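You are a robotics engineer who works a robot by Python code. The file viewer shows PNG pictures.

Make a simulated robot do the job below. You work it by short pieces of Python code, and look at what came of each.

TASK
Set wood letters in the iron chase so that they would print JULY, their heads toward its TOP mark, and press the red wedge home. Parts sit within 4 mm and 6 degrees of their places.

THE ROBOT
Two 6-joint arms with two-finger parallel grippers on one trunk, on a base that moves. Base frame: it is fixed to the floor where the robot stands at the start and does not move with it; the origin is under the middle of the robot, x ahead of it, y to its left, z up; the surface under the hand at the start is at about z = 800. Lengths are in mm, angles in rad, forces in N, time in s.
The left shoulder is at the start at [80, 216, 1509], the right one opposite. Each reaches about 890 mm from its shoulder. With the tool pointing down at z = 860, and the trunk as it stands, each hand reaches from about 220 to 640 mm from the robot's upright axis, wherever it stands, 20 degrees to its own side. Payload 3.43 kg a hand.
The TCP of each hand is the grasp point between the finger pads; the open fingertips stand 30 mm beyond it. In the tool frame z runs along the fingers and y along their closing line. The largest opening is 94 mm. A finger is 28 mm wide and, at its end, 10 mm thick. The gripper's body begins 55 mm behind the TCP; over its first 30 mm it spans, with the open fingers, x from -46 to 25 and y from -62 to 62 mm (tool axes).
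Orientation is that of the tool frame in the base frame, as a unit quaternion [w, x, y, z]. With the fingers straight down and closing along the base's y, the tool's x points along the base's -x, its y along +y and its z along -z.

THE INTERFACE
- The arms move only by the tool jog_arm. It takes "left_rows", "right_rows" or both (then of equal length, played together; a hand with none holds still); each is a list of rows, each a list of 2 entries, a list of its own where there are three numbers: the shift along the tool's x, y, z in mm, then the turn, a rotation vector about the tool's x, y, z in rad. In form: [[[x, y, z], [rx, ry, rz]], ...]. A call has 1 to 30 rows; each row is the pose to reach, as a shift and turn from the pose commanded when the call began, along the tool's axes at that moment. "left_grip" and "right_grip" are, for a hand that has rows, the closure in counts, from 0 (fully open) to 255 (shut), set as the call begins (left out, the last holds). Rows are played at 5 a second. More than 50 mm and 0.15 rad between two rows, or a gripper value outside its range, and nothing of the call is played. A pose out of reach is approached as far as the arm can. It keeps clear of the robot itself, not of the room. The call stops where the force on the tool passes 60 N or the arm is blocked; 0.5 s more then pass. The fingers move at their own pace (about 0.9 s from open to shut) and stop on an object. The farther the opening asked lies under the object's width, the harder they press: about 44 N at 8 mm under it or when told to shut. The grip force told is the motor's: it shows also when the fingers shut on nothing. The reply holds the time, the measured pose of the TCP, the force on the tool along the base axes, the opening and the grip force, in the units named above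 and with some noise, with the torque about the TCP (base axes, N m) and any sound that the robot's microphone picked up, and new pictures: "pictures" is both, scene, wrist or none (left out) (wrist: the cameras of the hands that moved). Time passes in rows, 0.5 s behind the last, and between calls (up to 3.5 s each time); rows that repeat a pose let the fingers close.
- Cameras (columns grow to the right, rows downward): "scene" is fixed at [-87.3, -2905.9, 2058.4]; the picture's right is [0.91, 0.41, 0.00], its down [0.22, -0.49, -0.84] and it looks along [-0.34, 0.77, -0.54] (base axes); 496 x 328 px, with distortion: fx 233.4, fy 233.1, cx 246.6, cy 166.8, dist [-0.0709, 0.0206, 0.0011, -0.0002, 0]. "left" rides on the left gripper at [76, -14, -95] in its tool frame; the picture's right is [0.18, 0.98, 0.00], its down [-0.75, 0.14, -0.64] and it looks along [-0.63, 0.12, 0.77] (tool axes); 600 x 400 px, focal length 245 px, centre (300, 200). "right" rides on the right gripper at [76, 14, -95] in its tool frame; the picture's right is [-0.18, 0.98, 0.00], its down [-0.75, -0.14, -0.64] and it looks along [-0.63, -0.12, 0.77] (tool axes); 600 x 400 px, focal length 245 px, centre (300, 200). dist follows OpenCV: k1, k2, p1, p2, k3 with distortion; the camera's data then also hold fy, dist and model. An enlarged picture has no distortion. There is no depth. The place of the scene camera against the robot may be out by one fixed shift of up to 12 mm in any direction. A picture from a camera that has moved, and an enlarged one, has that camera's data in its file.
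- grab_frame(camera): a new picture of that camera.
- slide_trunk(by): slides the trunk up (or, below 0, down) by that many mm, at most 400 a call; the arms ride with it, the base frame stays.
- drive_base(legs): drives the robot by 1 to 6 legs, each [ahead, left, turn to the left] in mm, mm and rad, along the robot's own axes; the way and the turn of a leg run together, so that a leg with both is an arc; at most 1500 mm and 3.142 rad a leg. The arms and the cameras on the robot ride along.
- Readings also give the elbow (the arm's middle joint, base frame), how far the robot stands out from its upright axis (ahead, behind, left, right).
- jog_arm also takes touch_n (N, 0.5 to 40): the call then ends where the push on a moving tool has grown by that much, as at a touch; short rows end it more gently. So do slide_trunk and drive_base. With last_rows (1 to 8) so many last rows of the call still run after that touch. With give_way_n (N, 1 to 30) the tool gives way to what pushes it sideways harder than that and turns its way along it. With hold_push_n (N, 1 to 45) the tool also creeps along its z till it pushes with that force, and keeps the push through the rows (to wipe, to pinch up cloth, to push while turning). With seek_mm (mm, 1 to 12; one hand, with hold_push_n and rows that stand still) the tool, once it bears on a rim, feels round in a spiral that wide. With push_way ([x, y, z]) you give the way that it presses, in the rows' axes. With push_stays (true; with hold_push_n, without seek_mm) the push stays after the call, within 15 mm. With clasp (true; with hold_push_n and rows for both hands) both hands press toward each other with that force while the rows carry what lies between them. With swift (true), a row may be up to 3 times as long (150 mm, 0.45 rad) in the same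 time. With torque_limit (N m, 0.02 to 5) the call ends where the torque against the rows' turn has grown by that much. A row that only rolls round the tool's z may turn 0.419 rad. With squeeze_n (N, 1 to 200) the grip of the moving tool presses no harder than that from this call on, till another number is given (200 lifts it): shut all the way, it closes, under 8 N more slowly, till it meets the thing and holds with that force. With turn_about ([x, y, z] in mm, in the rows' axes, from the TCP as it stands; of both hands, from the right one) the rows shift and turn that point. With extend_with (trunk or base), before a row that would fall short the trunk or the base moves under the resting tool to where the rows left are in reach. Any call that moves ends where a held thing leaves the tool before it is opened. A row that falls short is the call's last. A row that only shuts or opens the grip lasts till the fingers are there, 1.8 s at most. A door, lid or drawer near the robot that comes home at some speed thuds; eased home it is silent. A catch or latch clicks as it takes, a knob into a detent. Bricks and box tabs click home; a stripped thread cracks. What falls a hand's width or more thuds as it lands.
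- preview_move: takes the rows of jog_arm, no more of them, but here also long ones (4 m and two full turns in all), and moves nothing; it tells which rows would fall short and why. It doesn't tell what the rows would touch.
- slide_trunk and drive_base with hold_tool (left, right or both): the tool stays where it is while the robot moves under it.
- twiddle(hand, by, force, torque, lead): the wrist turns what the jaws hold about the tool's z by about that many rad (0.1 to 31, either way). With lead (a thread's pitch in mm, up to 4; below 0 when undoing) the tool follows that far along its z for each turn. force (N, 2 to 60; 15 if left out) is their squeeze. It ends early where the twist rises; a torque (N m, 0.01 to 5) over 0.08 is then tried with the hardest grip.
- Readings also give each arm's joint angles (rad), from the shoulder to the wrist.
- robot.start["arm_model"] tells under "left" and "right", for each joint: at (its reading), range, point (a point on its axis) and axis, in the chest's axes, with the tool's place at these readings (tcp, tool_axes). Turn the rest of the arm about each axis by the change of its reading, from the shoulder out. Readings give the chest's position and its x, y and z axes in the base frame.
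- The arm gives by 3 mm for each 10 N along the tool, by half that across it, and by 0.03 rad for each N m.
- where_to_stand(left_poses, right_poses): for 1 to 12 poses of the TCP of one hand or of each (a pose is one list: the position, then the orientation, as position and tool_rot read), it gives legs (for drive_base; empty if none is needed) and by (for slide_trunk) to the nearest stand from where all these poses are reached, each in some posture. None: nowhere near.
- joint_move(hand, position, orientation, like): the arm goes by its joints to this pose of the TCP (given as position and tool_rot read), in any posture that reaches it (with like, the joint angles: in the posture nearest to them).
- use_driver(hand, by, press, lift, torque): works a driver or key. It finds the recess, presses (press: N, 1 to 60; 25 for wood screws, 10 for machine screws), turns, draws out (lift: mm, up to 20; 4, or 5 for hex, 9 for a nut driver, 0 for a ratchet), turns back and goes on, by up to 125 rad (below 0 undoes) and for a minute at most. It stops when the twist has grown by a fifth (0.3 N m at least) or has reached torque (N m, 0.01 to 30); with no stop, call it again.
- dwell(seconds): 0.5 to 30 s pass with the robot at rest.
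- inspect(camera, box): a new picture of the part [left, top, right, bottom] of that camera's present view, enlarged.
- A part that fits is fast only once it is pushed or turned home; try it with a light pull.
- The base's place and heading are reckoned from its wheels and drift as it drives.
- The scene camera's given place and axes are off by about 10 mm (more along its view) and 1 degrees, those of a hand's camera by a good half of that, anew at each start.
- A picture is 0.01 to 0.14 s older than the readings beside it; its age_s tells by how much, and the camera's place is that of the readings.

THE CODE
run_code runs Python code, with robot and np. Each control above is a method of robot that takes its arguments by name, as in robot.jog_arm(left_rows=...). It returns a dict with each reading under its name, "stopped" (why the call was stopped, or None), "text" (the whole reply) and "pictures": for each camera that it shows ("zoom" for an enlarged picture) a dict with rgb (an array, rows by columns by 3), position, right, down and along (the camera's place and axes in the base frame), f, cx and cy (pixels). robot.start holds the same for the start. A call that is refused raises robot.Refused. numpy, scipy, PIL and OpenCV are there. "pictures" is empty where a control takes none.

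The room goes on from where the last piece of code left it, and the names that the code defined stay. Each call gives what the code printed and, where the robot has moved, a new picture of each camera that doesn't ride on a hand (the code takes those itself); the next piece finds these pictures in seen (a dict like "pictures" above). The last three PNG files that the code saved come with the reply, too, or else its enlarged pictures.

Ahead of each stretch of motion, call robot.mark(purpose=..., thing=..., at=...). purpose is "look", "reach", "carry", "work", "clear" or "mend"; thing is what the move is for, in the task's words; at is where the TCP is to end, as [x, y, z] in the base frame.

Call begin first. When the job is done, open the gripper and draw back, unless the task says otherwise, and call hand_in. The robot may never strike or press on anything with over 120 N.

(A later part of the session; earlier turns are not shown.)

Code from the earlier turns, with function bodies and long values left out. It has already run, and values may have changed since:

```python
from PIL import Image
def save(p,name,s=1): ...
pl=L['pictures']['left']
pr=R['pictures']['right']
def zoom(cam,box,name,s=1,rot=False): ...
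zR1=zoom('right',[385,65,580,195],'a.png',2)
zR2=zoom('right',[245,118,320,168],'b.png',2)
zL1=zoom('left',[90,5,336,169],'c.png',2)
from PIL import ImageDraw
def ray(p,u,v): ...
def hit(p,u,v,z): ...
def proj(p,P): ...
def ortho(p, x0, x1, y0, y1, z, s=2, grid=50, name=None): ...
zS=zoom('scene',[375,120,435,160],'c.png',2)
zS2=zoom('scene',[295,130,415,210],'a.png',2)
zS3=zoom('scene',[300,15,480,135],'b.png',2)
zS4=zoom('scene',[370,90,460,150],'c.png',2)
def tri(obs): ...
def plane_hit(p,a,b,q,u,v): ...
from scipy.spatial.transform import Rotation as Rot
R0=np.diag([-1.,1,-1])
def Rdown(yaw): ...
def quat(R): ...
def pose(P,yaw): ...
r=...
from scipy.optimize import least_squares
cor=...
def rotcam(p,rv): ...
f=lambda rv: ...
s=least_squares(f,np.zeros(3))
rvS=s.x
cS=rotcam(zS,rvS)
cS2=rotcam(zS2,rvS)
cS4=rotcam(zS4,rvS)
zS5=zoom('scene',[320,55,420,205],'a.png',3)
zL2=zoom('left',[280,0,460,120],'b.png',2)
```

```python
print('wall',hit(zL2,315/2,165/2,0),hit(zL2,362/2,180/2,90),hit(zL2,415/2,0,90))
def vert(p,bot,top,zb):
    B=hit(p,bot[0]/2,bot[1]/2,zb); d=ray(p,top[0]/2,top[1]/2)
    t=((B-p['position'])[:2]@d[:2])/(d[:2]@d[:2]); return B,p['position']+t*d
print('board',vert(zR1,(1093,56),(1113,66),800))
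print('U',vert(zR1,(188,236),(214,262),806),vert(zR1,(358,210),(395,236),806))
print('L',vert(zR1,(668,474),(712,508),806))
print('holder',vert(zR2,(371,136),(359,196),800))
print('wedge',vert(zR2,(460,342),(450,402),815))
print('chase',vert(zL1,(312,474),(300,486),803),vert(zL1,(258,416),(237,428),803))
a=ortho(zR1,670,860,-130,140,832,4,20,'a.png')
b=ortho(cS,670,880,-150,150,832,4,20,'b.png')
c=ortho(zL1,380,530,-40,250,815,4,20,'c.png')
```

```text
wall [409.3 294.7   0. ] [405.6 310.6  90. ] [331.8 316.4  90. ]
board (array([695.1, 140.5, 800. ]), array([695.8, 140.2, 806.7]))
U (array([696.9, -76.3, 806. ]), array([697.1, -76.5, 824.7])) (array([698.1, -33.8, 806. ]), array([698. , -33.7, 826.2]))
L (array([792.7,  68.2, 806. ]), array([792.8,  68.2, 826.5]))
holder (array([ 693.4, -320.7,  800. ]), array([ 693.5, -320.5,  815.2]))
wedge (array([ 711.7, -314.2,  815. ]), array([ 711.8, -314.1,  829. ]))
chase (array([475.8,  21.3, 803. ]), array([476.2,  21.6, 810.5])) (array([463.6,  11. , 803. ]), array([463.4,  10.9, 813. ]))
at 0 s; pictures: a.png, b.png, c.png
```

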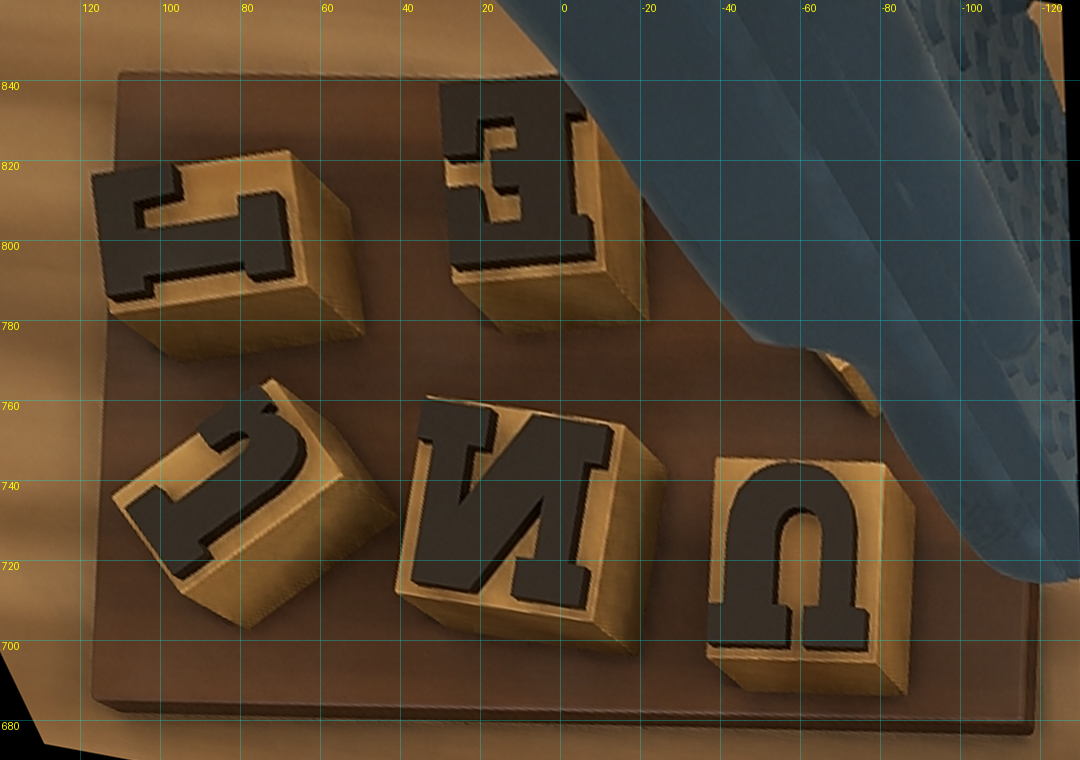

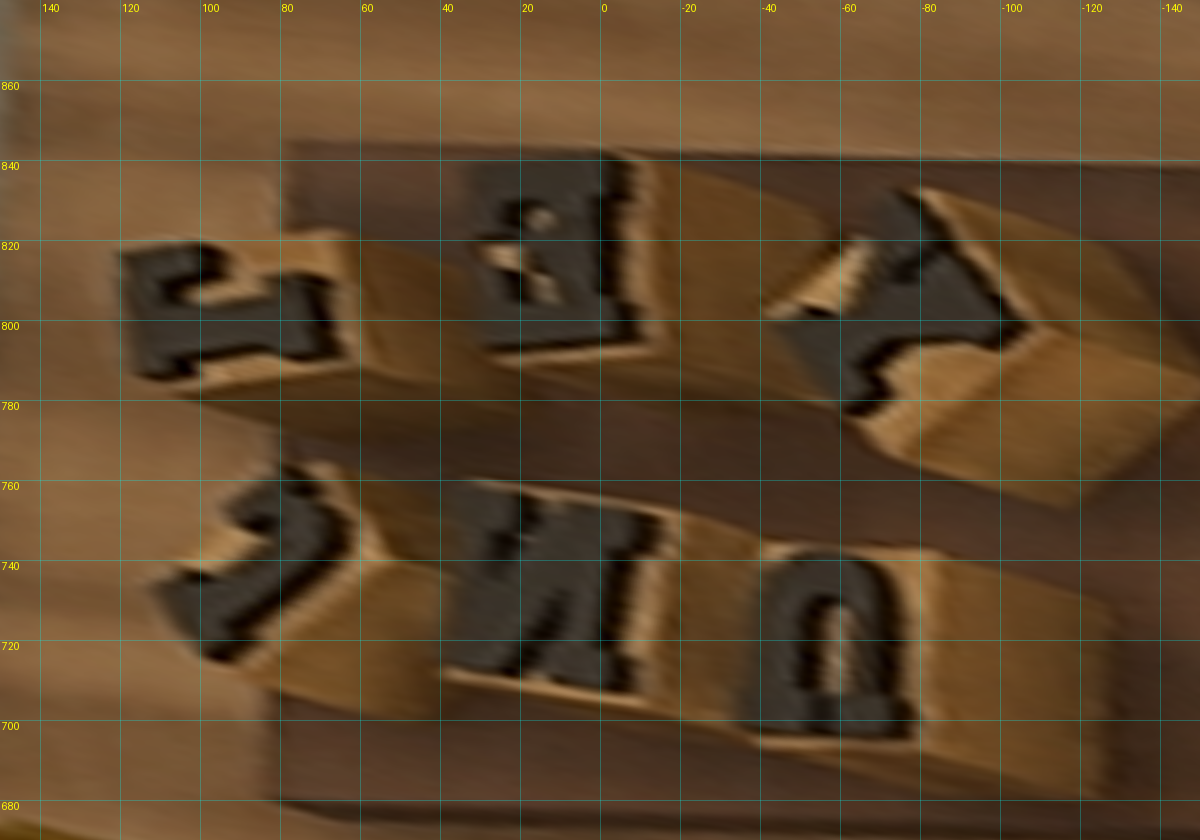

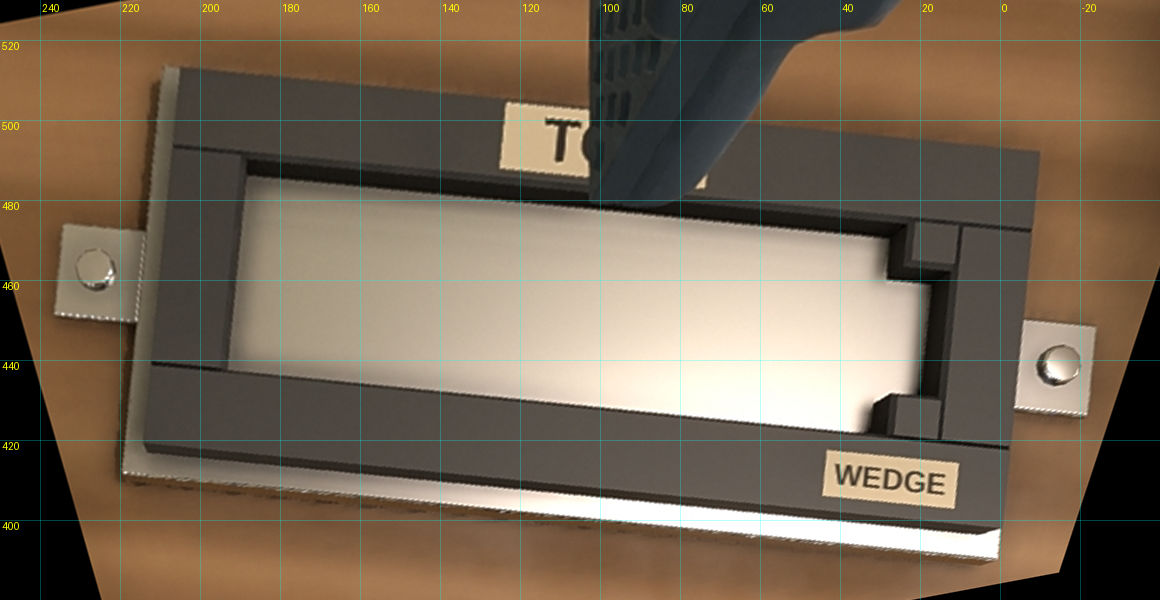

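```python
def Rq(q): return Rot.from_quat([q[1],q[2],q[3],q[0]]).as_matrix()
S0=robot.start
P0=np.array(S0['left_position']); Rl0=Rq(S0['left_tool_rot'])
def rows_from(Pc,Rc,poses):
    return [[[float(a) for a in Rc.T@(np.array(P)-Pc)],[float(a) for a in Rot.from_matrix(Rc.T@R).as_rotvec()]] for P,R in poses]
def to_now(P,yaw,base,dz):
    Rz=Rot.from_euler('z',-base[2],degrees=True).as_matrix()
    return Rz@(np.array(P,float)-[base[0],base[1],dz]), Rdown(yaw-base[2])
keys={'Ypick':([800,-76,848],38),'Yup':([700,0,965],50),'Yover':([520,130,965],75),'Yplace':([462,168,845],84),
'Lpick':([802,90,848],10),'Lplace':([458,127,845],84),'Upick':([720,-59,848],-92),'Uplace':([454,88,845],84),'Jpick':([738,83,848],37),
'Jabove':([450,50,900],-96),'Jplace':([450,50,845],-96),'Wpick':([720,-303,848],60),'Wabove':([447,22,920],84),'Wplace':([447,22,845],84)}
for base,dz in [((150,-170,-8),-80)]:
    for k,(P,yaw) in keys.items():
        r=robot.preview_move(left_rows=rows_from(P0,Rl0,[to_now(P,yaw,base,dz)]))
        print(k,r['text'][:400])
r=robot.where_to_stand(left_poses=[pose(*keys[k]) for k in ['Ypick','Yup','Yover','Yplace','Lpick','Upick','Jplace','Wpick','Wplace']])
print(r['text'])
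print('poster',hit(cS4,0,0,800))
cS5=rotcam(zS5,rvS)
print(hit(cS5,1047/3,745/3,805),hit(cS5,1070/3,905/3,805),hit(cS5,1255/3,622/3,1100))
print('table edge',hit(cS5,805/3,505/3,800),hit(cS5,716/3,970/3,800))
print('sheet top',tri([(pr,56,120),(cS5,1128/3,700/3)]))
```

```text
Ypick every row is in reach
Yup every row is in reach
Yover every row is in reach
Yplace left hand would fall short: row 1 (row 1: the arm would meet the robot's body; short by 47.0 mm and 0.279 rad; no clear posture reaches the last pose from here; it does with the base 0.0 mm ahead and 100.0 to the left; it does with the tool turned by [-0.262, -0.017, 0.0] rad about the base axes; with extend_with the robot looks for a place from which the rows are in reach)
Lpick every row is in reach
Lplace left hand would fall short: row 1 (row 1: the arm would meet the robot's body; short by 32.0 mm and 0.227 rad; no clear posture reaches the last pose from here; it does with the base 0.0 mm ahead and 100.0 to the left; it does with the tool turned by [-0.192, 0.175, 0.0] rad about the base axes; with extend_with the robot looks for a place from which the rows are in reach)
Upick every row is in reach
Uplace left hand would fall short: row 1 (row 1: the arm would meet the robot's body; short by 9.0 mm and 0.07 rad; no clear posture reaches the last pose from here; it does with the base 71.0 mm ahead and 71.0 to the left; it does with the tool turned by [-0.192, 0.175, 0.0] rad about the base axes; with extend_with the robot looks for a place from which the rows are in reach)
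Jpick every row is in reach
Jabove every row is in reach
Jplace every row is in reach
Wpick every row is in reach
Wabove every row is in reach
Wplace every row is in reach
legs: None
by: None
poster [ 229.5 2629.4  800. ]
[ 667.8 -565.7  805. ] [ 633.9 -987.2  805. ] [ 786.1 -675.1 1100. ]
table edge [368.8 265.9 800. ] [  215.2 -1295.4   800. ]
sheet top (array([ 660.1, -599.5,  900.9]), array([65.4, 65.4]))
at 0 s; pictures: scene
```

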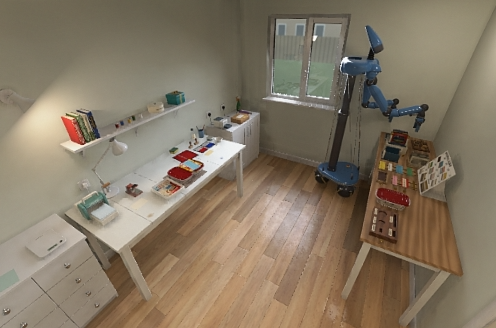

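```python
import time,re
def test(base,dz,ks=None):
    out=[]
    for k in ks or keys:
        P,yaw=keys[k]
        t=robot.preview_move(left_rows=rows_from(P0,Rl0,[to_now(P,yaw,base,dz)]))['text']
        if 'every row' not in t:
            m=re.search(r'row 1: (.*?); short by ([\d.]+) mm and ([\d.]+)',t)
            out.append((k,)+((m.group(1)[-12:],m.group(2),m.group(3)) if m else (t[:80],)))
    return out
t0=time.time()
ks=['Ypick','Yover','Yplace','Lpick','Lplace','Jplace','Wpick']
for base,dz in [((170,-100,0),-100),((160,-120,0),-110),((150,-140,0),-110),((180,-80,0),-90)]:
    print(base,dz,test(base,dz,ks),time.time()-t0)
```

```text
(170, -100, 0) -100 [('Yover', 'he shoulder)', '38.0', '0.541'), ('Wpick', 'is stretched', '48.0', '0.122')] 1.3801069259643555
(160, -120, 0) -110 [('Yover', 'he shoulder)', '52.0', '0.681'), ('Wpick', 'is stretched', '35.0', '0.087')] 2.8439738750457764
(150, -140, 0) -110 [('Yover', 'he shoulder)', '56.0', '0.681'), ('Wpick', 'is stretched', '31.0', '0.087')] 4.219759941101074
(180, -80, 0) -90 [('Ypick', 'is stretched', '4.0', '0.0'), ('Yover', 'he shoulder)', '20.0', '0.279'), ('Wpick', 'is stretched', '61.0', '0.157')] 5.692611455917358
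at 0 s; pictures: scene
```

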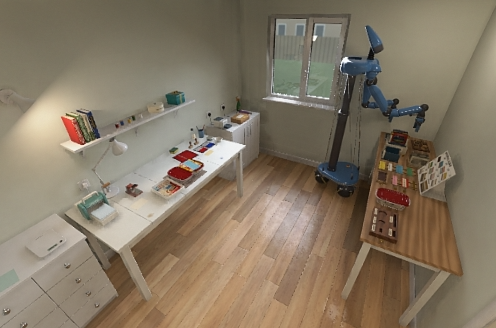

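```python
AM=S0['arm_model']
def fk(side,q):
    m=AM[side]; T=np.eye(4); pts=[]
    for i in range(7):
        p=np.array(m['point'][i]); a=np.array(m['axis'][i])
        pts.append((T@np.r_[p,1])[:3])
        if np.linalg.norm(a)>0:
            R=Rot.from_rotvec(a/np.linalg.norm(a)*(q[i]-m['at'][i])).as_matrix()
            M=np.eye(4); M[:3,:3]=R; M[:3,3]=p-R@p; T=T@M
    return (T@np.r_[m['tcp'],1])[:3], T[:3,:3]@np.array(m['tool_axes']).T, np.array(pts)
L1=np.hypot(29.27,363.1); a1=np.arctan2(29.27,363.1)+0.02182
L2=np.hypot(309.8,78.6); a2=np.arctan2(309.8,-78.6)-1.93504
def ikd(P,base,H,side=1):
    Rz=Rot.from_euler('z',-base[2],degrees=True).as_matrix()
    w=Rz@(np.array(P,float)+[0,0,205]-[base[0],base[1],H])-[79.6,215.6*side,0]
    r=np.hypot(w[0],w[1]); D=np.hypot(r,w[2]); q1=np.arctan2(w[1],w[0])
    c=np.clip((D*D-L1*L1-L2*L2)/(2*L1*L2),-1,1); b=np.arccos(c)
    t1=np.arctan2(r,-w[2])-np.arctan2(L2*np.sin(b),L1+L2*np.cos(b))
    q2=t1-a1; s=t1+b-a2
    e=np.array([79.6,215.6*side,0])+L1*np.array([np.sin(t1)*np.cos(q1),np.sin(t1)*np.sin(q1),-np.cos(t1)])
    return dict(D=round(D),q1=round(q1,2),q2=round(q2,2),q4=round(s-q2,2),s=round(s,3),e=e)
keys['Yover']=([570,100,960],70)
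for base,dz in [((150,-170,-8),-80),((175,-150,0),-80),((180,-190,0),-80),((190,-170,0),-80),((200,-200,5),-80),((170,-220,0),-80)]:
    print(base,dz,test(base,dz,['Ypick','Yover','Yplace','Lpick','Lplace','Uplace','Jplace','Wpick']))
    for k in ['Ypick','Lpick','Wpick','Yover','Yplace','Lplace','Uplace','Jplace']:
        d=ikd(keys[k][0],base,1509.4+dz); print('   ',k,d['D'],d['s'],d['e'])
```

```text
(150, -170, -8) -80 [('Yplace', "robot's body", '47.0', '0.279'), ('Lplace', "robot's body", '32.0', '0.227'), ('Uplace', "robot's body", '9.0', '0.07')]
    Ypick 668 1.318 [ 332.9  200.9 -261.4]
    Lpick 663 1.346 [ 317.2  275.1 -269.6]
    Wpick 683 1.149 [ 340.7   76.6 -212.6]
    Yover 414 2.003 [  93.4  220.7 -364. ]
    Yplace 451 1.615 [  24.   166.  -356.6]
    Lplace 439 1.597 [  -2.1  161.7 -350.9]
    Uplace 430 1.581 [ -25.5  169.1 -345.7]
    Jplace 425 1.569 [ -42.5  186.8 -342. ]
(175, -150, 0) -80 [('Wpick', 'is stretched', '22.0', '0.07')]
    Ypick 678 1.242 [ 345.7  146.5 -239. ]
    Lpick 665 1.338 [ 326.9  226.6 -267.2]
    Wpick 703 1.122 [ 320.8   24.6 -195.1]
    Yover 413 2.004 [  93.1  217.1 -364. ]
    Yplace 444 1.606 [   1.3  177.  -353.7]
    Lplace 435 1.59 [ -21.6  185.1 -348.6]
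    Uplace 429 1.579 [ -36.8  202.5 -344.9]
    Jplace 427 1.574 [ -41.6  225.3 -343.4]
(180, -190, 0) -80 [('Yplace', "robot's body", '13.0', '0.087'), ('Lplace', "robot's body", '8.0', '0.052')]
    Ypick 666 1.329 [ 325.8  169.3 -264.5]
    Lpick 663 1.346 [ 322.9  244.5 -269.6]
    Wpick 679 1.222 [ 307.5   53.  -233.1]
    Yover 414 2.003 [  94.6  219.2 -363.9]
    Yplace 453 1.617 [  21.2  174.5 -357.2]
    Lplace 440 1.599 [  -5.5  172.1 -351.5]
    Uplace 431 1.582 [ -28.7  180.8 -346.1]
    Jplace 425 1.569 [ -44.8  199.7 -342. ]
(190, -170, 0) -80 [('Yplace', "robot's body", '23.0', '0.157'), ('Lplace', "robot's body", '6.0', '0.035')]
    Ypick 662 1.355 [ 315.5  161.5 -272.3]
    Lpick 654 1.393 [ 307.1  234.6 -283.8]
    Wpick 683 1.166 [ 310.7   36.7 -217.4]
    Yover 404 2.004 [  81.2  215.9 -364.3]
    Yplace 443 1.603 [   3.3  167.  -352.9]
    Lplace 431 1.583 [ -23.8  170.9 -346.4]
    Uplace 424 1.566 [ -45.2  186.9 -341. ]
    Jplace 420 1.556 [ -56.8  212.3 -337.8]
(200, -200, 5) -80 []
    Ypick 665 1.337 [ 318.9  150.3 -266.8]
    Lpick 663 1.348 [ 323.8  224.9 -270.2]
    Wpick 677 1.249 [ 288.    39.2 -241.1]
    Yover 415 2.003 [  94.9  218.1 -363.9]
    Yplace 454 1.618 [  19.7  179.6 -357.5]
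    Lplace 440 1.6 [  -7.5  178.5 -351.8]
    Uplace 431 1.582 [ -30.4  188.4 -346.2]
    Jplace 425 1.569 [ -46.   207.9 -341.9]
(170, -220, 0) -80 []
    Ypick 671 1.301 [ 336.3  182.2 -256.3]
    Lpick 675 1.267 [ 344.3  260.8 -246.1]
    Wpick 672 1.289 [ 301.2   74.9 -252.5]
    Yover 428 1.999 [ 110.9  225.8 -362.8]
    Yplace 468 1.63 [  44.2  186.9 -361.4]
    Lplace 452 1.616 [  18.3  177.  -357. ]
    Uplace 441 1.6 [  -6.2  176.8 -351.9]
    Jplace 433 1.586 [ -26.9  186.7 -347.2]
at 0 s; pictures: scene
```

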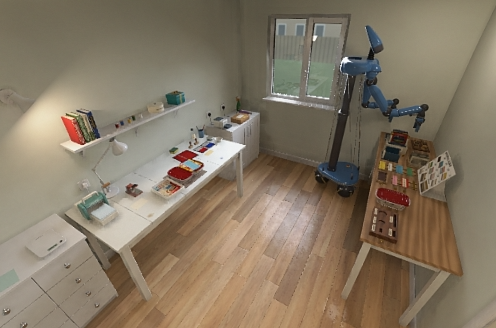

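```python
def hity(p,u,v,y):
    d=ray(p,u,v); t=(y-p['position'][1])/d[1]; return p['position']+t*d
for uv in [(200,293),(297,314),(400,335),(512,357)]: print(uv,hity(cS2,uv[0]/2,uv[1]/2,0))
for uv in [(457,395),(512,322),(228,328)]: print(uv,hit(cS2,uv[0]/2,uv[1]/2,265))
for P in ([800,200,848],[880,200,848],[940,100,848],[980,0,900]):
    print(P,robot.where_to_stand(left_poses=[pose(P,0)])['text'])
z1=rotcam(zoom('scene',[320,60,375,100],'a.png',2),rvS)
z2=rotcam(zoom('scene',[400,145,470,200],'b.png',2),rvS)
z3=zoom('right',[0,60,240,350],'c.png',2,True)
print('poster corner',tri([(pr,110,145),(cS5,1047/3,745/3)]),hit(pr,110,145,805))
print('poster top',tri([(pr,78,335),(cS5,1255/3,622/3)]))
```

```text
(200, 293) [-295.4    0.   262.9]
(297, 314) [-128.3    0.   261. ]
(400, 335) [ 42.2   0.  261.5]
(512, 357) [220.1   0.  263.8]
(457, 395) [ 142.1 -152.7  265. ]
(512, 322) [215.7 111.  265. ]
(228, 328) [-231.9  -97.7  265. ]
[800, 200, 848] legs: [[150.0, 0.0, 0.0], [0.0, 0.0, -0.524]]
by: -200.0
[880, 200, 848] legs: [[150.0, -75.0, 0.0], [0.0, 0.0, -0.524]]
by: -300.0
[940, 100, 848] legs: [[150.0, 0.0, 0.0], [0.0, 0.0, -1.047]]
by: -300.0
[980, 0, 900] legs: [[150.0, 0.0, 0.0], [0.0, 0.0, -1.047]]
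by: -300.0
a.png (324, 496, 3) {'position': array([  -87.3, -2905.9,  2058.4]), 'right': array([0.9, 0.4, 0. ]), 'down': array([ 0.2, -0.5, -0.8]), 'along': array([-0.3,  0.8, -0.5]), 'f': 1756.3, 'cx': -532.4, 'cy': 834.5, 'age_s': 0.126}
b.png (324, 496, 3) {'position': array([  -87.3, -2905.9,  2058.4]), 'right': array([0.9, 0.4, 0. ]), 'down': array([ 0.2, -0.5, -0.8]), 'along': array([-0.3,  0.8, -0.5]), 'f': 1304.0, 'cx': -851.8, 'cy': 130.1, 'age_s': 0.126}
c.png (400, 600, 3) {'position': array([ 531.1, -234.2, 1208.2]), 'right': array([ 0.2,  1. , -0. ]), 'down': array([ 0.8, -0.1,  0.6]), 'along': array([ 0.6, -0.1, -0.8]), 'f': 338.4, 'cx': 413.8, 'cy': 193.1, 'age_s': 0.118}
poster corner (array([ 662.8, -592.9,  821. ]), array([4.1, 4.1])) [ 672.7 -609.6  805. ]
poster top (array([ 820. , -593.6, 1068.3]), array([3.8, 3.8]))
at 0 s; pictures: scene, a.png, b.png, c.png
```

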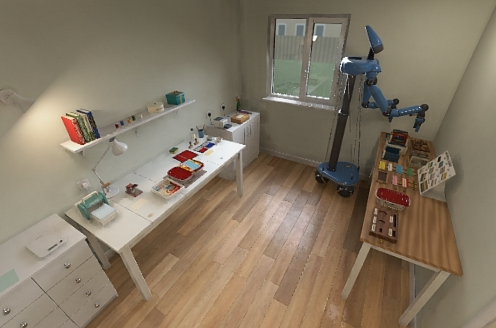

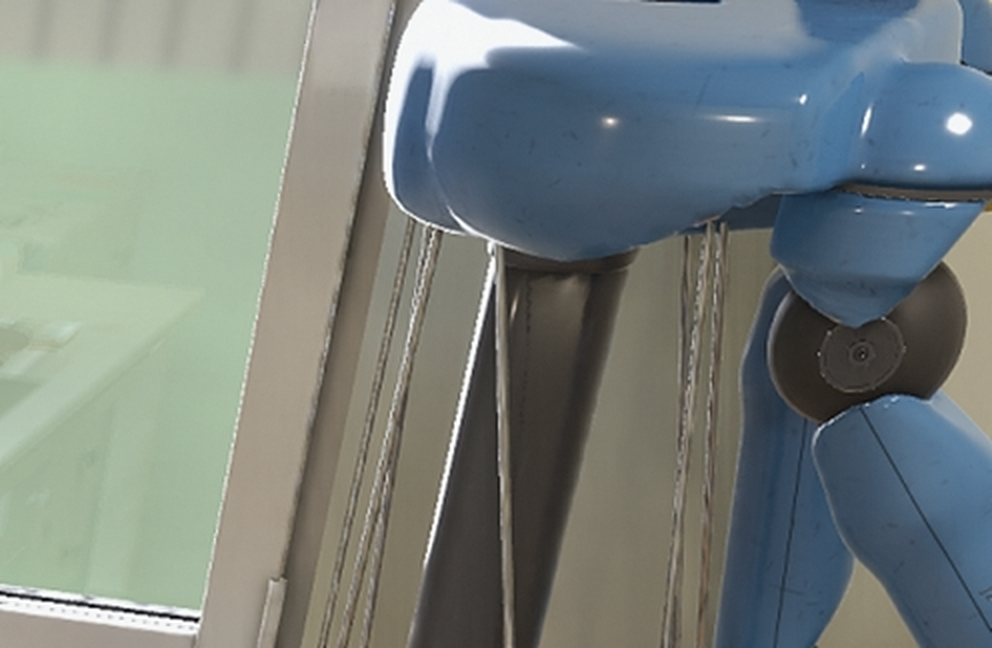

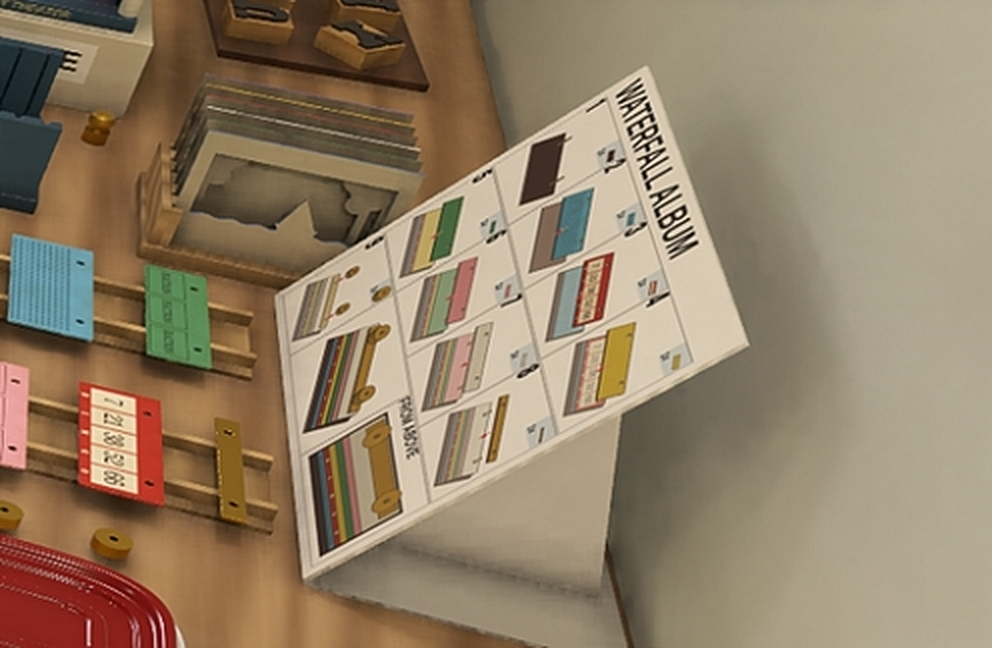

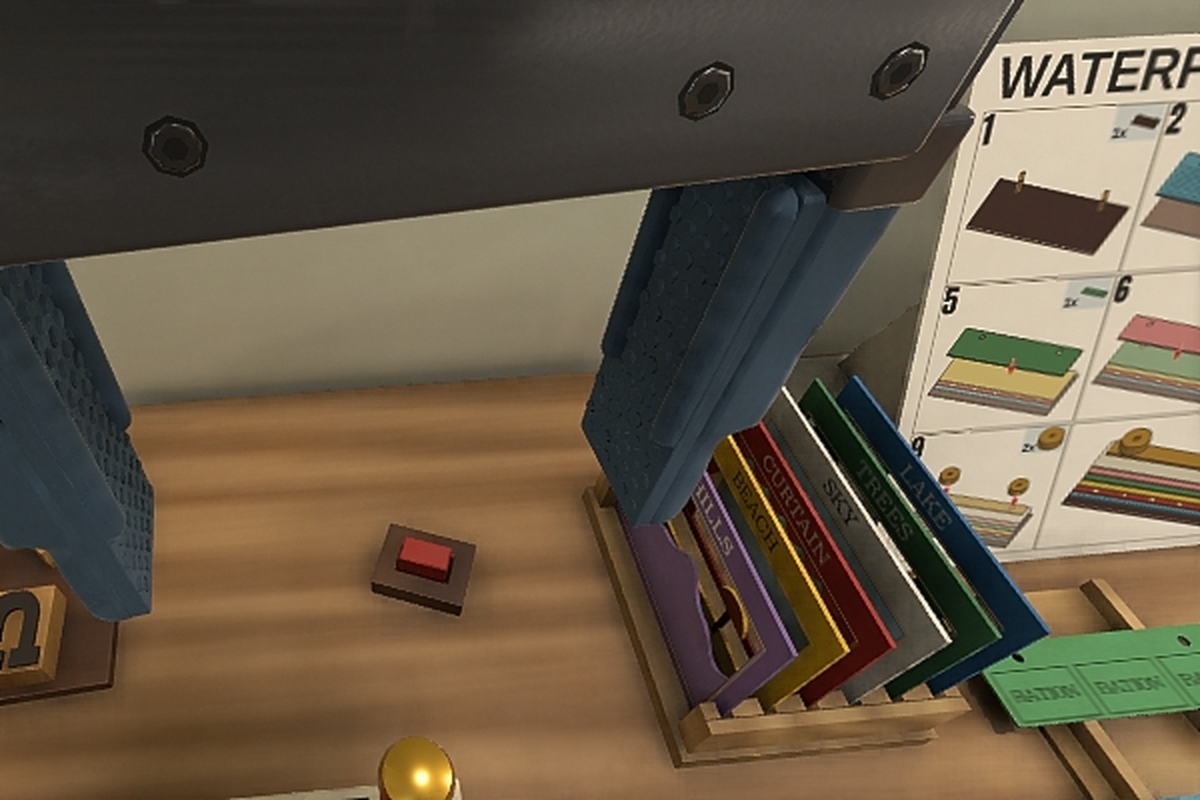

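```python
print('sheet top',tri([(pr,56,120),(z2,192/2,152/2)]))
print('theater wall',tri([(pr,459,39),(pl,34,204)]),tri([(pr,459,45),(pl,28,208)]),'plinth',tri([(pr,432,52),(pl,55,213)]))
keys['Yabove']=([462,168,895],84); keys['Labove']=([458,127,895],84); keys['Uabove']=([454,88,895],84)
for base,dz in [((145,-215,0),-120),((155,-215,0),-105),((160,-215,3),-115)]:
    print(base,dz,test(base,dz,['Ypick','Yplace','Lpick','Lplace','Labove','Uplace','Jplace','Wpick','Wplace']))
    for k in ['Ypick','Lpick','Wpick','Yover','Yplace','Yabove','Lplace','Labove','Uplace','Uabove','Jplace','Wabove']:
        d=ikd(keys[k][0],base,1509.4+dz); print('   ',k,d['D'],d['s'],d['q4'],d['e'])
```

```text
sheet top (array([ 583.7, -548.3,  912.5]), array([8.7, 8.7]))
theater wall (array([588. , -83. , 902.8]), array([9.7, 9.7])) (array([591. , -85.7, 908.7]), array([10.9, 10.9])) plinth (array([611. , -92. , 879.9]), array([1.9, 1.9]))
(145, -215, 0) -120 []
    Ypick 671 1.37 0.61 [ 353.9  179.1 -236.9]
    Lpick 674 1.344 0.56 [ 359.5  258.9 -229.1]
    Wpick 671 1.366 0.6 [ 316.3   70.5 -235.8]
    Yover 424 2.117 2.03 [ 145.8  234.7 -357.7]
    Yplace 447 1.761 1.94 [  56.5  199.3 -363.2]
    Yabove 410 1.921 2.08 [  63.   203.9 -363.7]
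    Lplace 431 1.752 2.0 [  32.6  190.1 -360.3]
    Labove 393 1.914 2.14 [  39.2  193.7 -361.4]
    Uplace 419 1.741 2.05 [  10.8  189.4 -356.8]
    Uabove 379 1.903 2.19 [  17.3  191.9 -358.1]
    Jplace 410 1.73 2.08 [  -6.9  196.6 -353.3]
    Wabove 346 1.973 2.31 [  -3.2  207.6 -354.7]
(155, -215, 0) -105 []
    Ypick 670 1.35 0.62 [ 346.1  179.5 -245.7]
    Lpick 673 1.325 0.57 [ 351.7  258.5 -238.4]
    Wpick 672 1.338 0.6 [ 310.4   71.3 -242.1]
    Yover 424 2.074 2.03 [ 131.3  230.9 -360.3]
    Yplace 453 1.712 1.92 [  49.7  193.6 -362.4]
    Yabove 415 1.871 2.06 [  54.   196.7 -362.9]
    Lplace 438 1.7 1.98 [  24.9  184.6 -358.8]
    Labove 398 1.86 2.12 [  29.   187.  -359.6]
    Uplace 426 1.687 2.02 [   2.1  184.7 -354.6]
    Uabove 385 1.847 2.17 [   5.9  186.2 -355.5]
    Jplace 418 1.675 2.05 [ -16.5  193.6 -350.7]
    Wabove 352 1.912 2.29 [ -18.   205.8 -350.8]
(160, -215, 3) -115 []
    Ypick 671 1.362 0.61 [ 349.   163.2 -239.5]
    Lpick 673 1.344 0.57 [ 357.4  242.2 -234.2]
    Wpick 673 1.345 0.58 [ 308.    55.6 -234.4]
    Yover 423 2.104 2.03 [ 140.8  229.3 -358.8]
    Yplace 447 1.744 1.94 [  50.9  197.7 -362.7]
    Yabove 410 1.904 2.08 [  56.9  201.4 -363.3]
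    Lplace 432 1.734 2.0 [  26.3  190.7 -359.5]
    Labove 393 1.895 2.14 [  32.2  193.4 -360.5]
    Uplace 420 1.722 2.04 [   4.5  192.2 -355.7]
    Uabove 380 1.884 2.19 [  10.2  194.  -357. ]
    Jplace 412 1.711 2.07 [ -12.5  201.7 -352.2]
    Wabove 347 1.952 2.3 [  -9.3  213.1 -353.3]
at 0 s; pictures: scene
```

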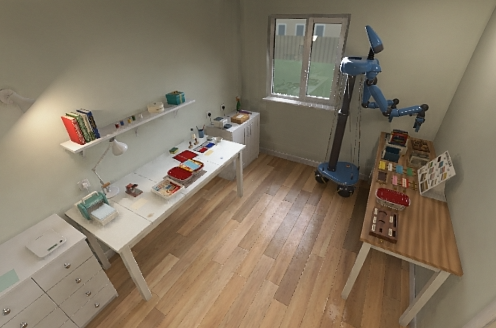

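```python
views={}
def mosaic(cam='left',rows=3,name=None):
    big=np.zeros((400*rows,2400,3),np.uint8); ps=[]
    for j in range(rows):
        for i in range(4):
            Z=robot.inspect(camera=cam,box=[150*i,100*j,150*i+150,100*j+100])['pictures']['zoom']
            big[400*j:400*j+400,600*i:600*i+600]=Z['rgb']; ps.append(Z)
    p={k:np.mean([z[k] for z in ps],0) for k in('position','right','down','along')}
    p.update(rgb=big,f=ps[0]['f'],cx=ps[0]['cx'],cy=ps[0]['cy'],sd=np.std([z['position'] for z in ps],0))
    if name: views[name]=p
    return p
def crop(p,box,name,s=1,grid=100):
    im=Image.fromarray(p['rgb']).crop(box); im=im.resize((int(im.width*s),int(im.height*s)),Image.LANCZOS)
    d=ImageDraw.Draw(im,'RGBA')
    if grid:
        for u in range(-(-box[0]//grid)*grid,box[2],grid):
            d.line([((u-box[0])*s,0),((u-box[0])*s,8)],fill=(0,255,255,255)); d.text(((u-box[0])*s+2,8),str(u),fill=(255,255,0,255))
        for v in range(-(-box[1]//grid)*grid,box[3],grid):
            d.line([(0,(v-box[1])*s),(8,(v-box[1])*s)],fill=(0,255,255,255)); d.text((10,(v-box[1])*s-4),str(v),fill=(255,255,0,255))
    im.save(name); return im
t0=time.time()
v0=mosaic(name='v0'); print(time.time()-t0,{k:v for k,v in v0.items() if k!='rgb'})
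r0=mosaic('right',name='r0')
crop(v0,(360,20,960,520),'a.png',2); crop(v0,(800,200,1400,700),'b.png',2); crop(v0,(400,400,2100,1200),'c.png',0.8)
```

```text
6.938525199890137 {'position': array([ 342.7,  179.3, 1111.9]), 'right': array([-0.2,  1. ,  0. ]), 'down': array([0.8, 0.1, 0.6]), 'along': array([ 0.6,  0.1, -0.8]), 'f': 981.4, 'cx': 1200.0, 'cy': 800.0, 'sd': array([0., 0., 0.])}
at 0 s; pictures: a.png, b.png, c.png
```

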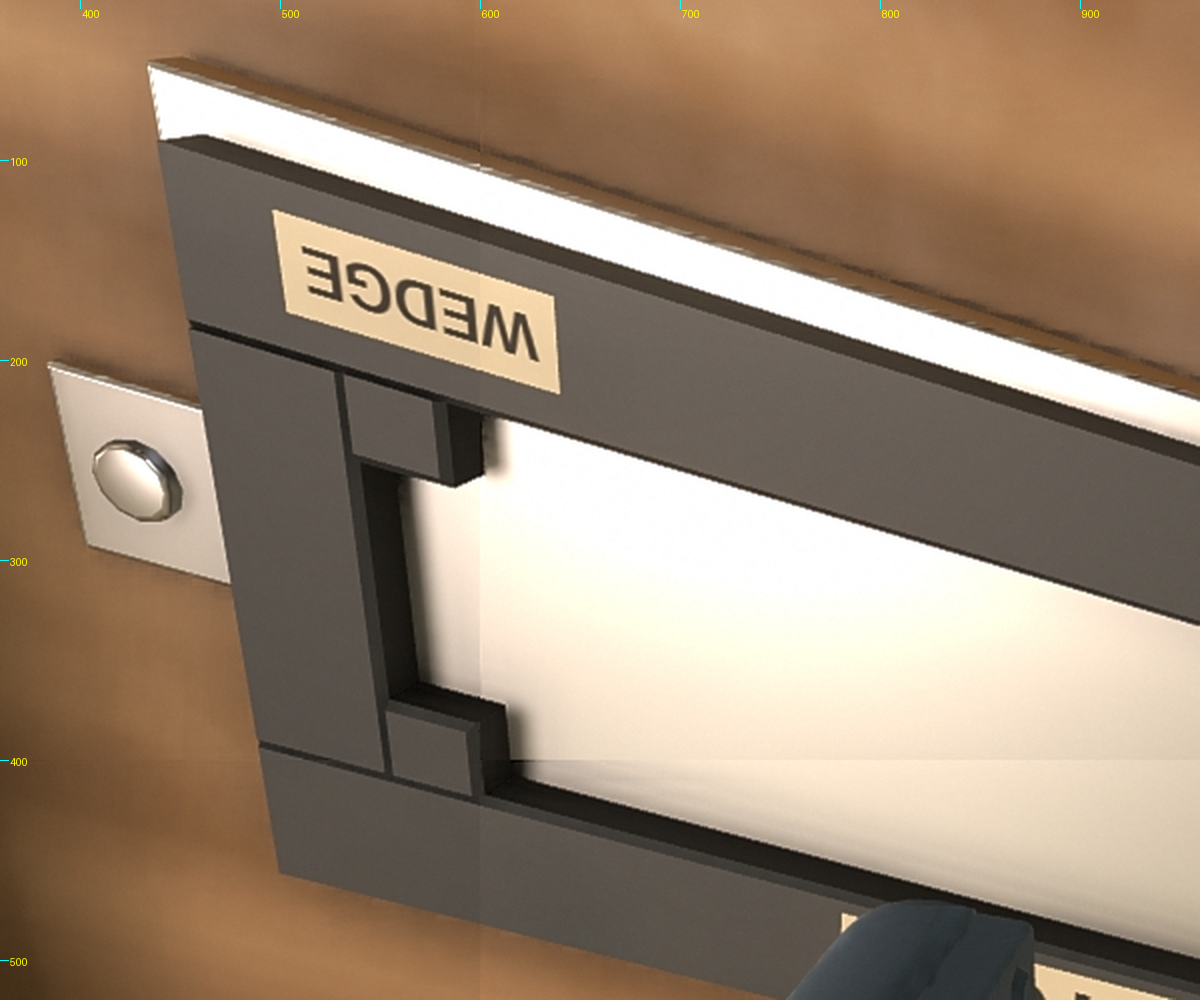

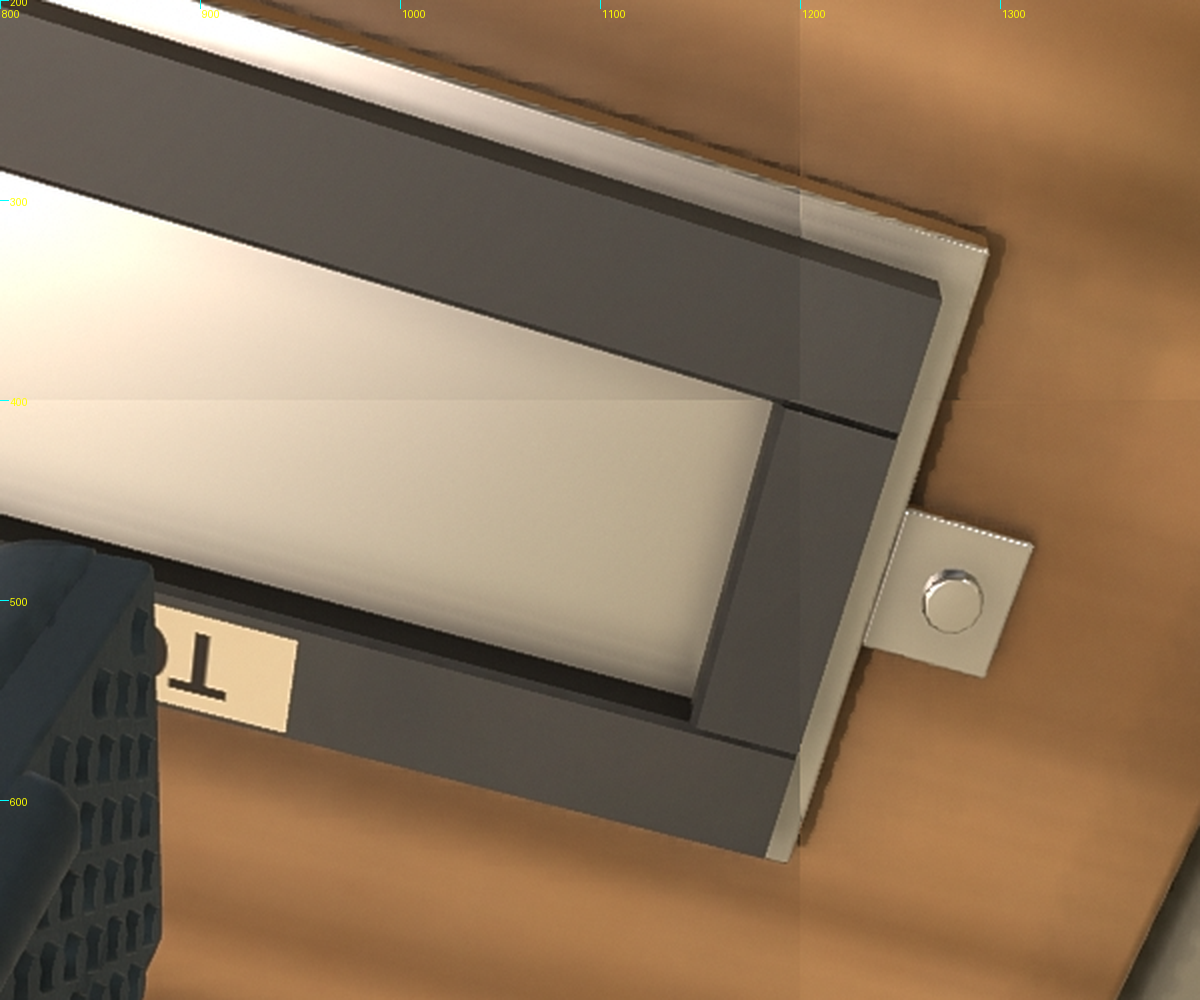

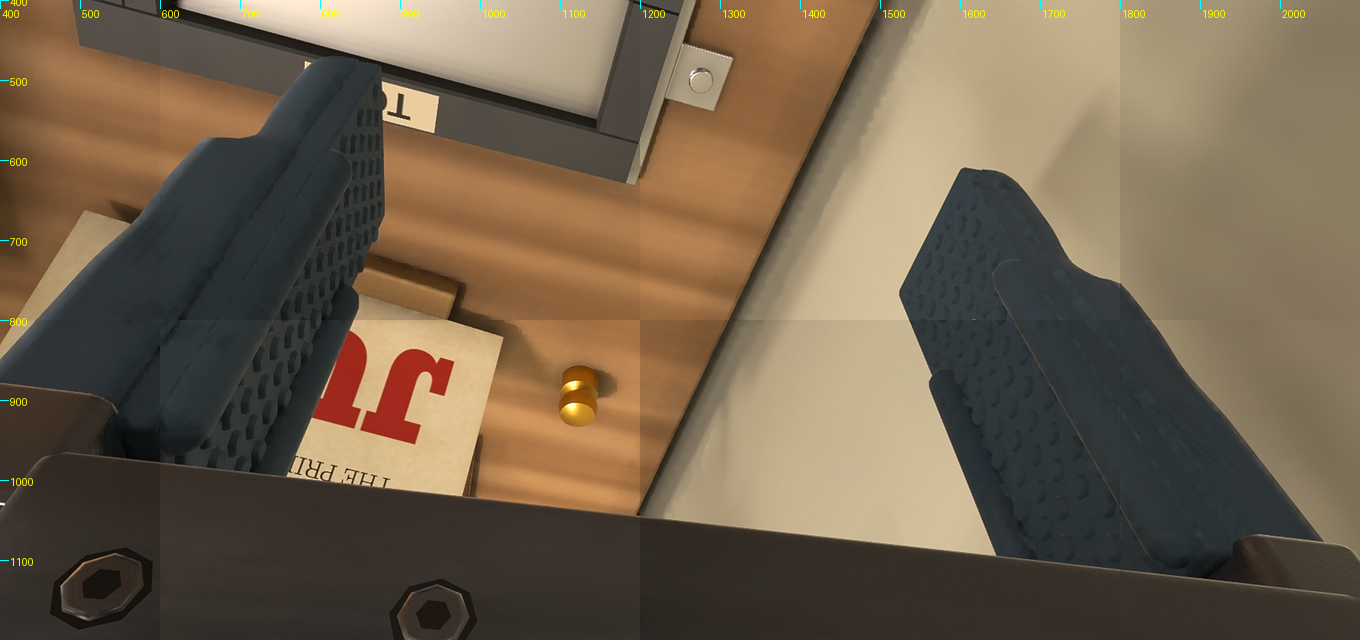

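```python
from scipy.interpolate import PchipInterpolator, BSpline
st={'P':np.array([418.4,192.0,1019.7]),'R':Rdown(0),'yaw':0.,'base':[0,0,0],'H':1509.4,'last':S0}
log=[]
def show(r):
    st['last']=r; log.append(r)
    R=Rq(r['left_tool_rot']); 
    print('t',r['clock'],'stopped',r['stopped'],'P',r['left_position'],'yaw %.2f'%np.degrees(np.arctan2(-R[1,0],-R[0,0])),'z-axis',np.round(R[:2,2]*1000,1),'F',r['left_wrist_force'],'T',r['left_wrist_torque'],'gap',r['left_finger_gap'],r['left_grasp_force'],'chest',r['chest position'],'cmd',st['P'])
    ex=[l for l in r['text'].split('\n') if not re.match(r'(clock|left_|right_|trunk travel|robot x|stands out|chest)',l)]
    if ex: print(ex)
def grip(mm): return int(round(np.clip(255*(1-mm/94.2),0,255)))
def bpath(ctrl,vmax=42,wmax=8.0,nmin=3,ramp=2.0):
    # ctrl: rows of x,y,z,yaw; clamped B-spline, eased timing
    C=np.array(ctrl,float); k=min(3,len(C)-1)
    t=np.r_[np.zeros(k),np.linspace(0,1,len(C)-k+1),np.ones(k)]
    Q=BSpline(t,C,k)(np.linspace(0,1,600)); d=np.diff(Q,axis=0)
    c=np.r_[0,np.cumsum(np.maximum(np.linalg.norm(d[:,:3],axis=1)/vmax,abs(d[:,3])/wmax))]
    n=max(nmin,int(np.ceil(c[-1]+ramp)))
    i=np.arange(n)+.5; v=np.minimum(1,np.minimum(i,n-i)/ramp); s=np.cumsum(v)/v.sum()*c[-1]
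    return np.stack([np.interp(s,c,Q[:,j]) for j in range(4)],1)
def lean(P,yaw,smax=1.96):
    # least forward lean that keeps the wrist off its stop
    b=st['base']; Rz=Rot.from_euler('z',b[2],degrees=True).as_matrix()
    sh=np.array([b[0],b[1],0])+Rz@[79.6,215.6,0]; u=np.array(P,float)-sh; u[2]=0; u/=np.linalg.norm(u)
    for a in np.arange(0,0.6,0.005):
        Pe=np.array(P,float)-205*np.sin(a)*u+[0,0,205*(np.cos(a)-1)]
        if ikd(Pe,b,st['H'])['s']-a<=smax: break
    return Rot.from_rotvec(a*np.cross(u,[0,0,1])).as_matrix()@Rdown(yaw),a,Pe
def poses_of(Q): return [(q[:3],lean(q[:3],q[3])[0]) for q in Q]
def here(): return list(st['P'])+[st['yaw']]
def preview(Q):
    return robot.preview_move(left_rows=rows_from(st['P'],st['R'],poses_of(Q)))['text']
def go(Q,g=None,**kw):
    ps=poses_of(Q); rows=rows_from(st['P'],st['R'],ps)
    t=robot.preview_move(left_rows=rows)['text']
    assert 'every row' in t,t
    if g is not None: kw['left_grip']=g
    r=robot.jog_arm(left_rows=rows,**kw)
    if r['stopped'] is None and 'hold_push_n' not in kw:
        st['P']=np.array(ps[-1][0]); 
    else: st['P']=np.array(r['left_position'])
    st['R']=ps[-1][1]; st['yaw']=float(Q[-1][3])
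    show(r); return r
robot.mark(purpose='reach',thing='wood letter Y',at=[800,-76,848])
r=go(bpath([here(),[620,160,1055,36]]),g=grip(70))
v1=mosaic(name='v1'); v1['r']=r
print(v1['position'],np.array(r['left_position'])+Rq(r['left_tool_rot'])@[76,-14,-95])
if r['stopped'] is None:
    r=robot.drive_base(legs=[[150,-215,0]]); show(r); print(r['text'])
    v2=mosaic(name='v2'); v2['r']=r; r1=mosaic('right',name='r1')
    crop(v2,(0,0,2400,1200),'a.png',0.55,200); crop(r1,(0,0,2400,1200),'b.png',0.55,200)
```

```text
t 1.9 stopped None P [621.2, 159.2, 1054.1] yaw 36.22 z-axis [ 2.5 -1.3] F [0.4, 0.5, 0.2] T [0.01, 0.01, 0.0] gap 69.8 0.1 chest [0.1, -0.4, 1509.4] cmd [ 620.  160. 1055.]
["left joints allow a turn about the tool's z of: [3.665, -2.269]"]
[ 567.4  103.7 1147.6] [ 567.9  103.1 1149. ]
t 4.6 stopped None P [767.7, -50.1, 1053.0] yaw 36.11 z-axis [ 2.5 -1.3] F [0.6, -0.5, 0.4] T [0.04, 0.02, 0.0] gap 69.8 0.2 chest [148.7, -210.4, 1509.0] cmd [ 620.  160. 1055.]
clock: 4.6
left_position: [767.7, -50.1, 1053.0]
left_tool_rot: [0.001, -0.31, 0.951, -0.001]
left_wrist_force: [0.6, -0.5, 0.4]
left_wrist_torque: [0.04, 0.02, 0.0]
left_finger_gap: 69.8
left_grasp_force: 0.2
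left_joint angles: [-0.103, 0.564, 0.0, 1.239, 0.0, -1.799, 0.733]
left_elbow: [452.7, -18.3, 1223.3]
right_position: [756.4, -457.4, 1112.1]
right_tool_rot: [-0.001, -0.001, 1.0, 0.0]
right_wrist_force: [0.1, -0.1, -0.2]
right_wrist_torque: [0.0, 0.01, 0.02]
right_finger_gap: 94.1
right_grasp_force: 0.1
right_joint angles: [0.061, 0.56, 0.0, 1.433, 0.0, -1.993, -0.061]
right_elbow: [453.5, -438.5, 1220.5]
trunk travel left (down, up): [-840.0, 0.0]
robot x, y, heading: [145.7, -207.9, 0.0]
stands out: [670.0, 385.0, 349.0, 343.0]
chest position: [148.7, -210.4, 1509.0]
chest axes: [[1.0, 0.0002, -0.0011], [-0.0002, 1.0, 0.0008], [0.0011, -0.0008, 1.0]]
at 5 s; pictures: scene, a.png, b.png
```

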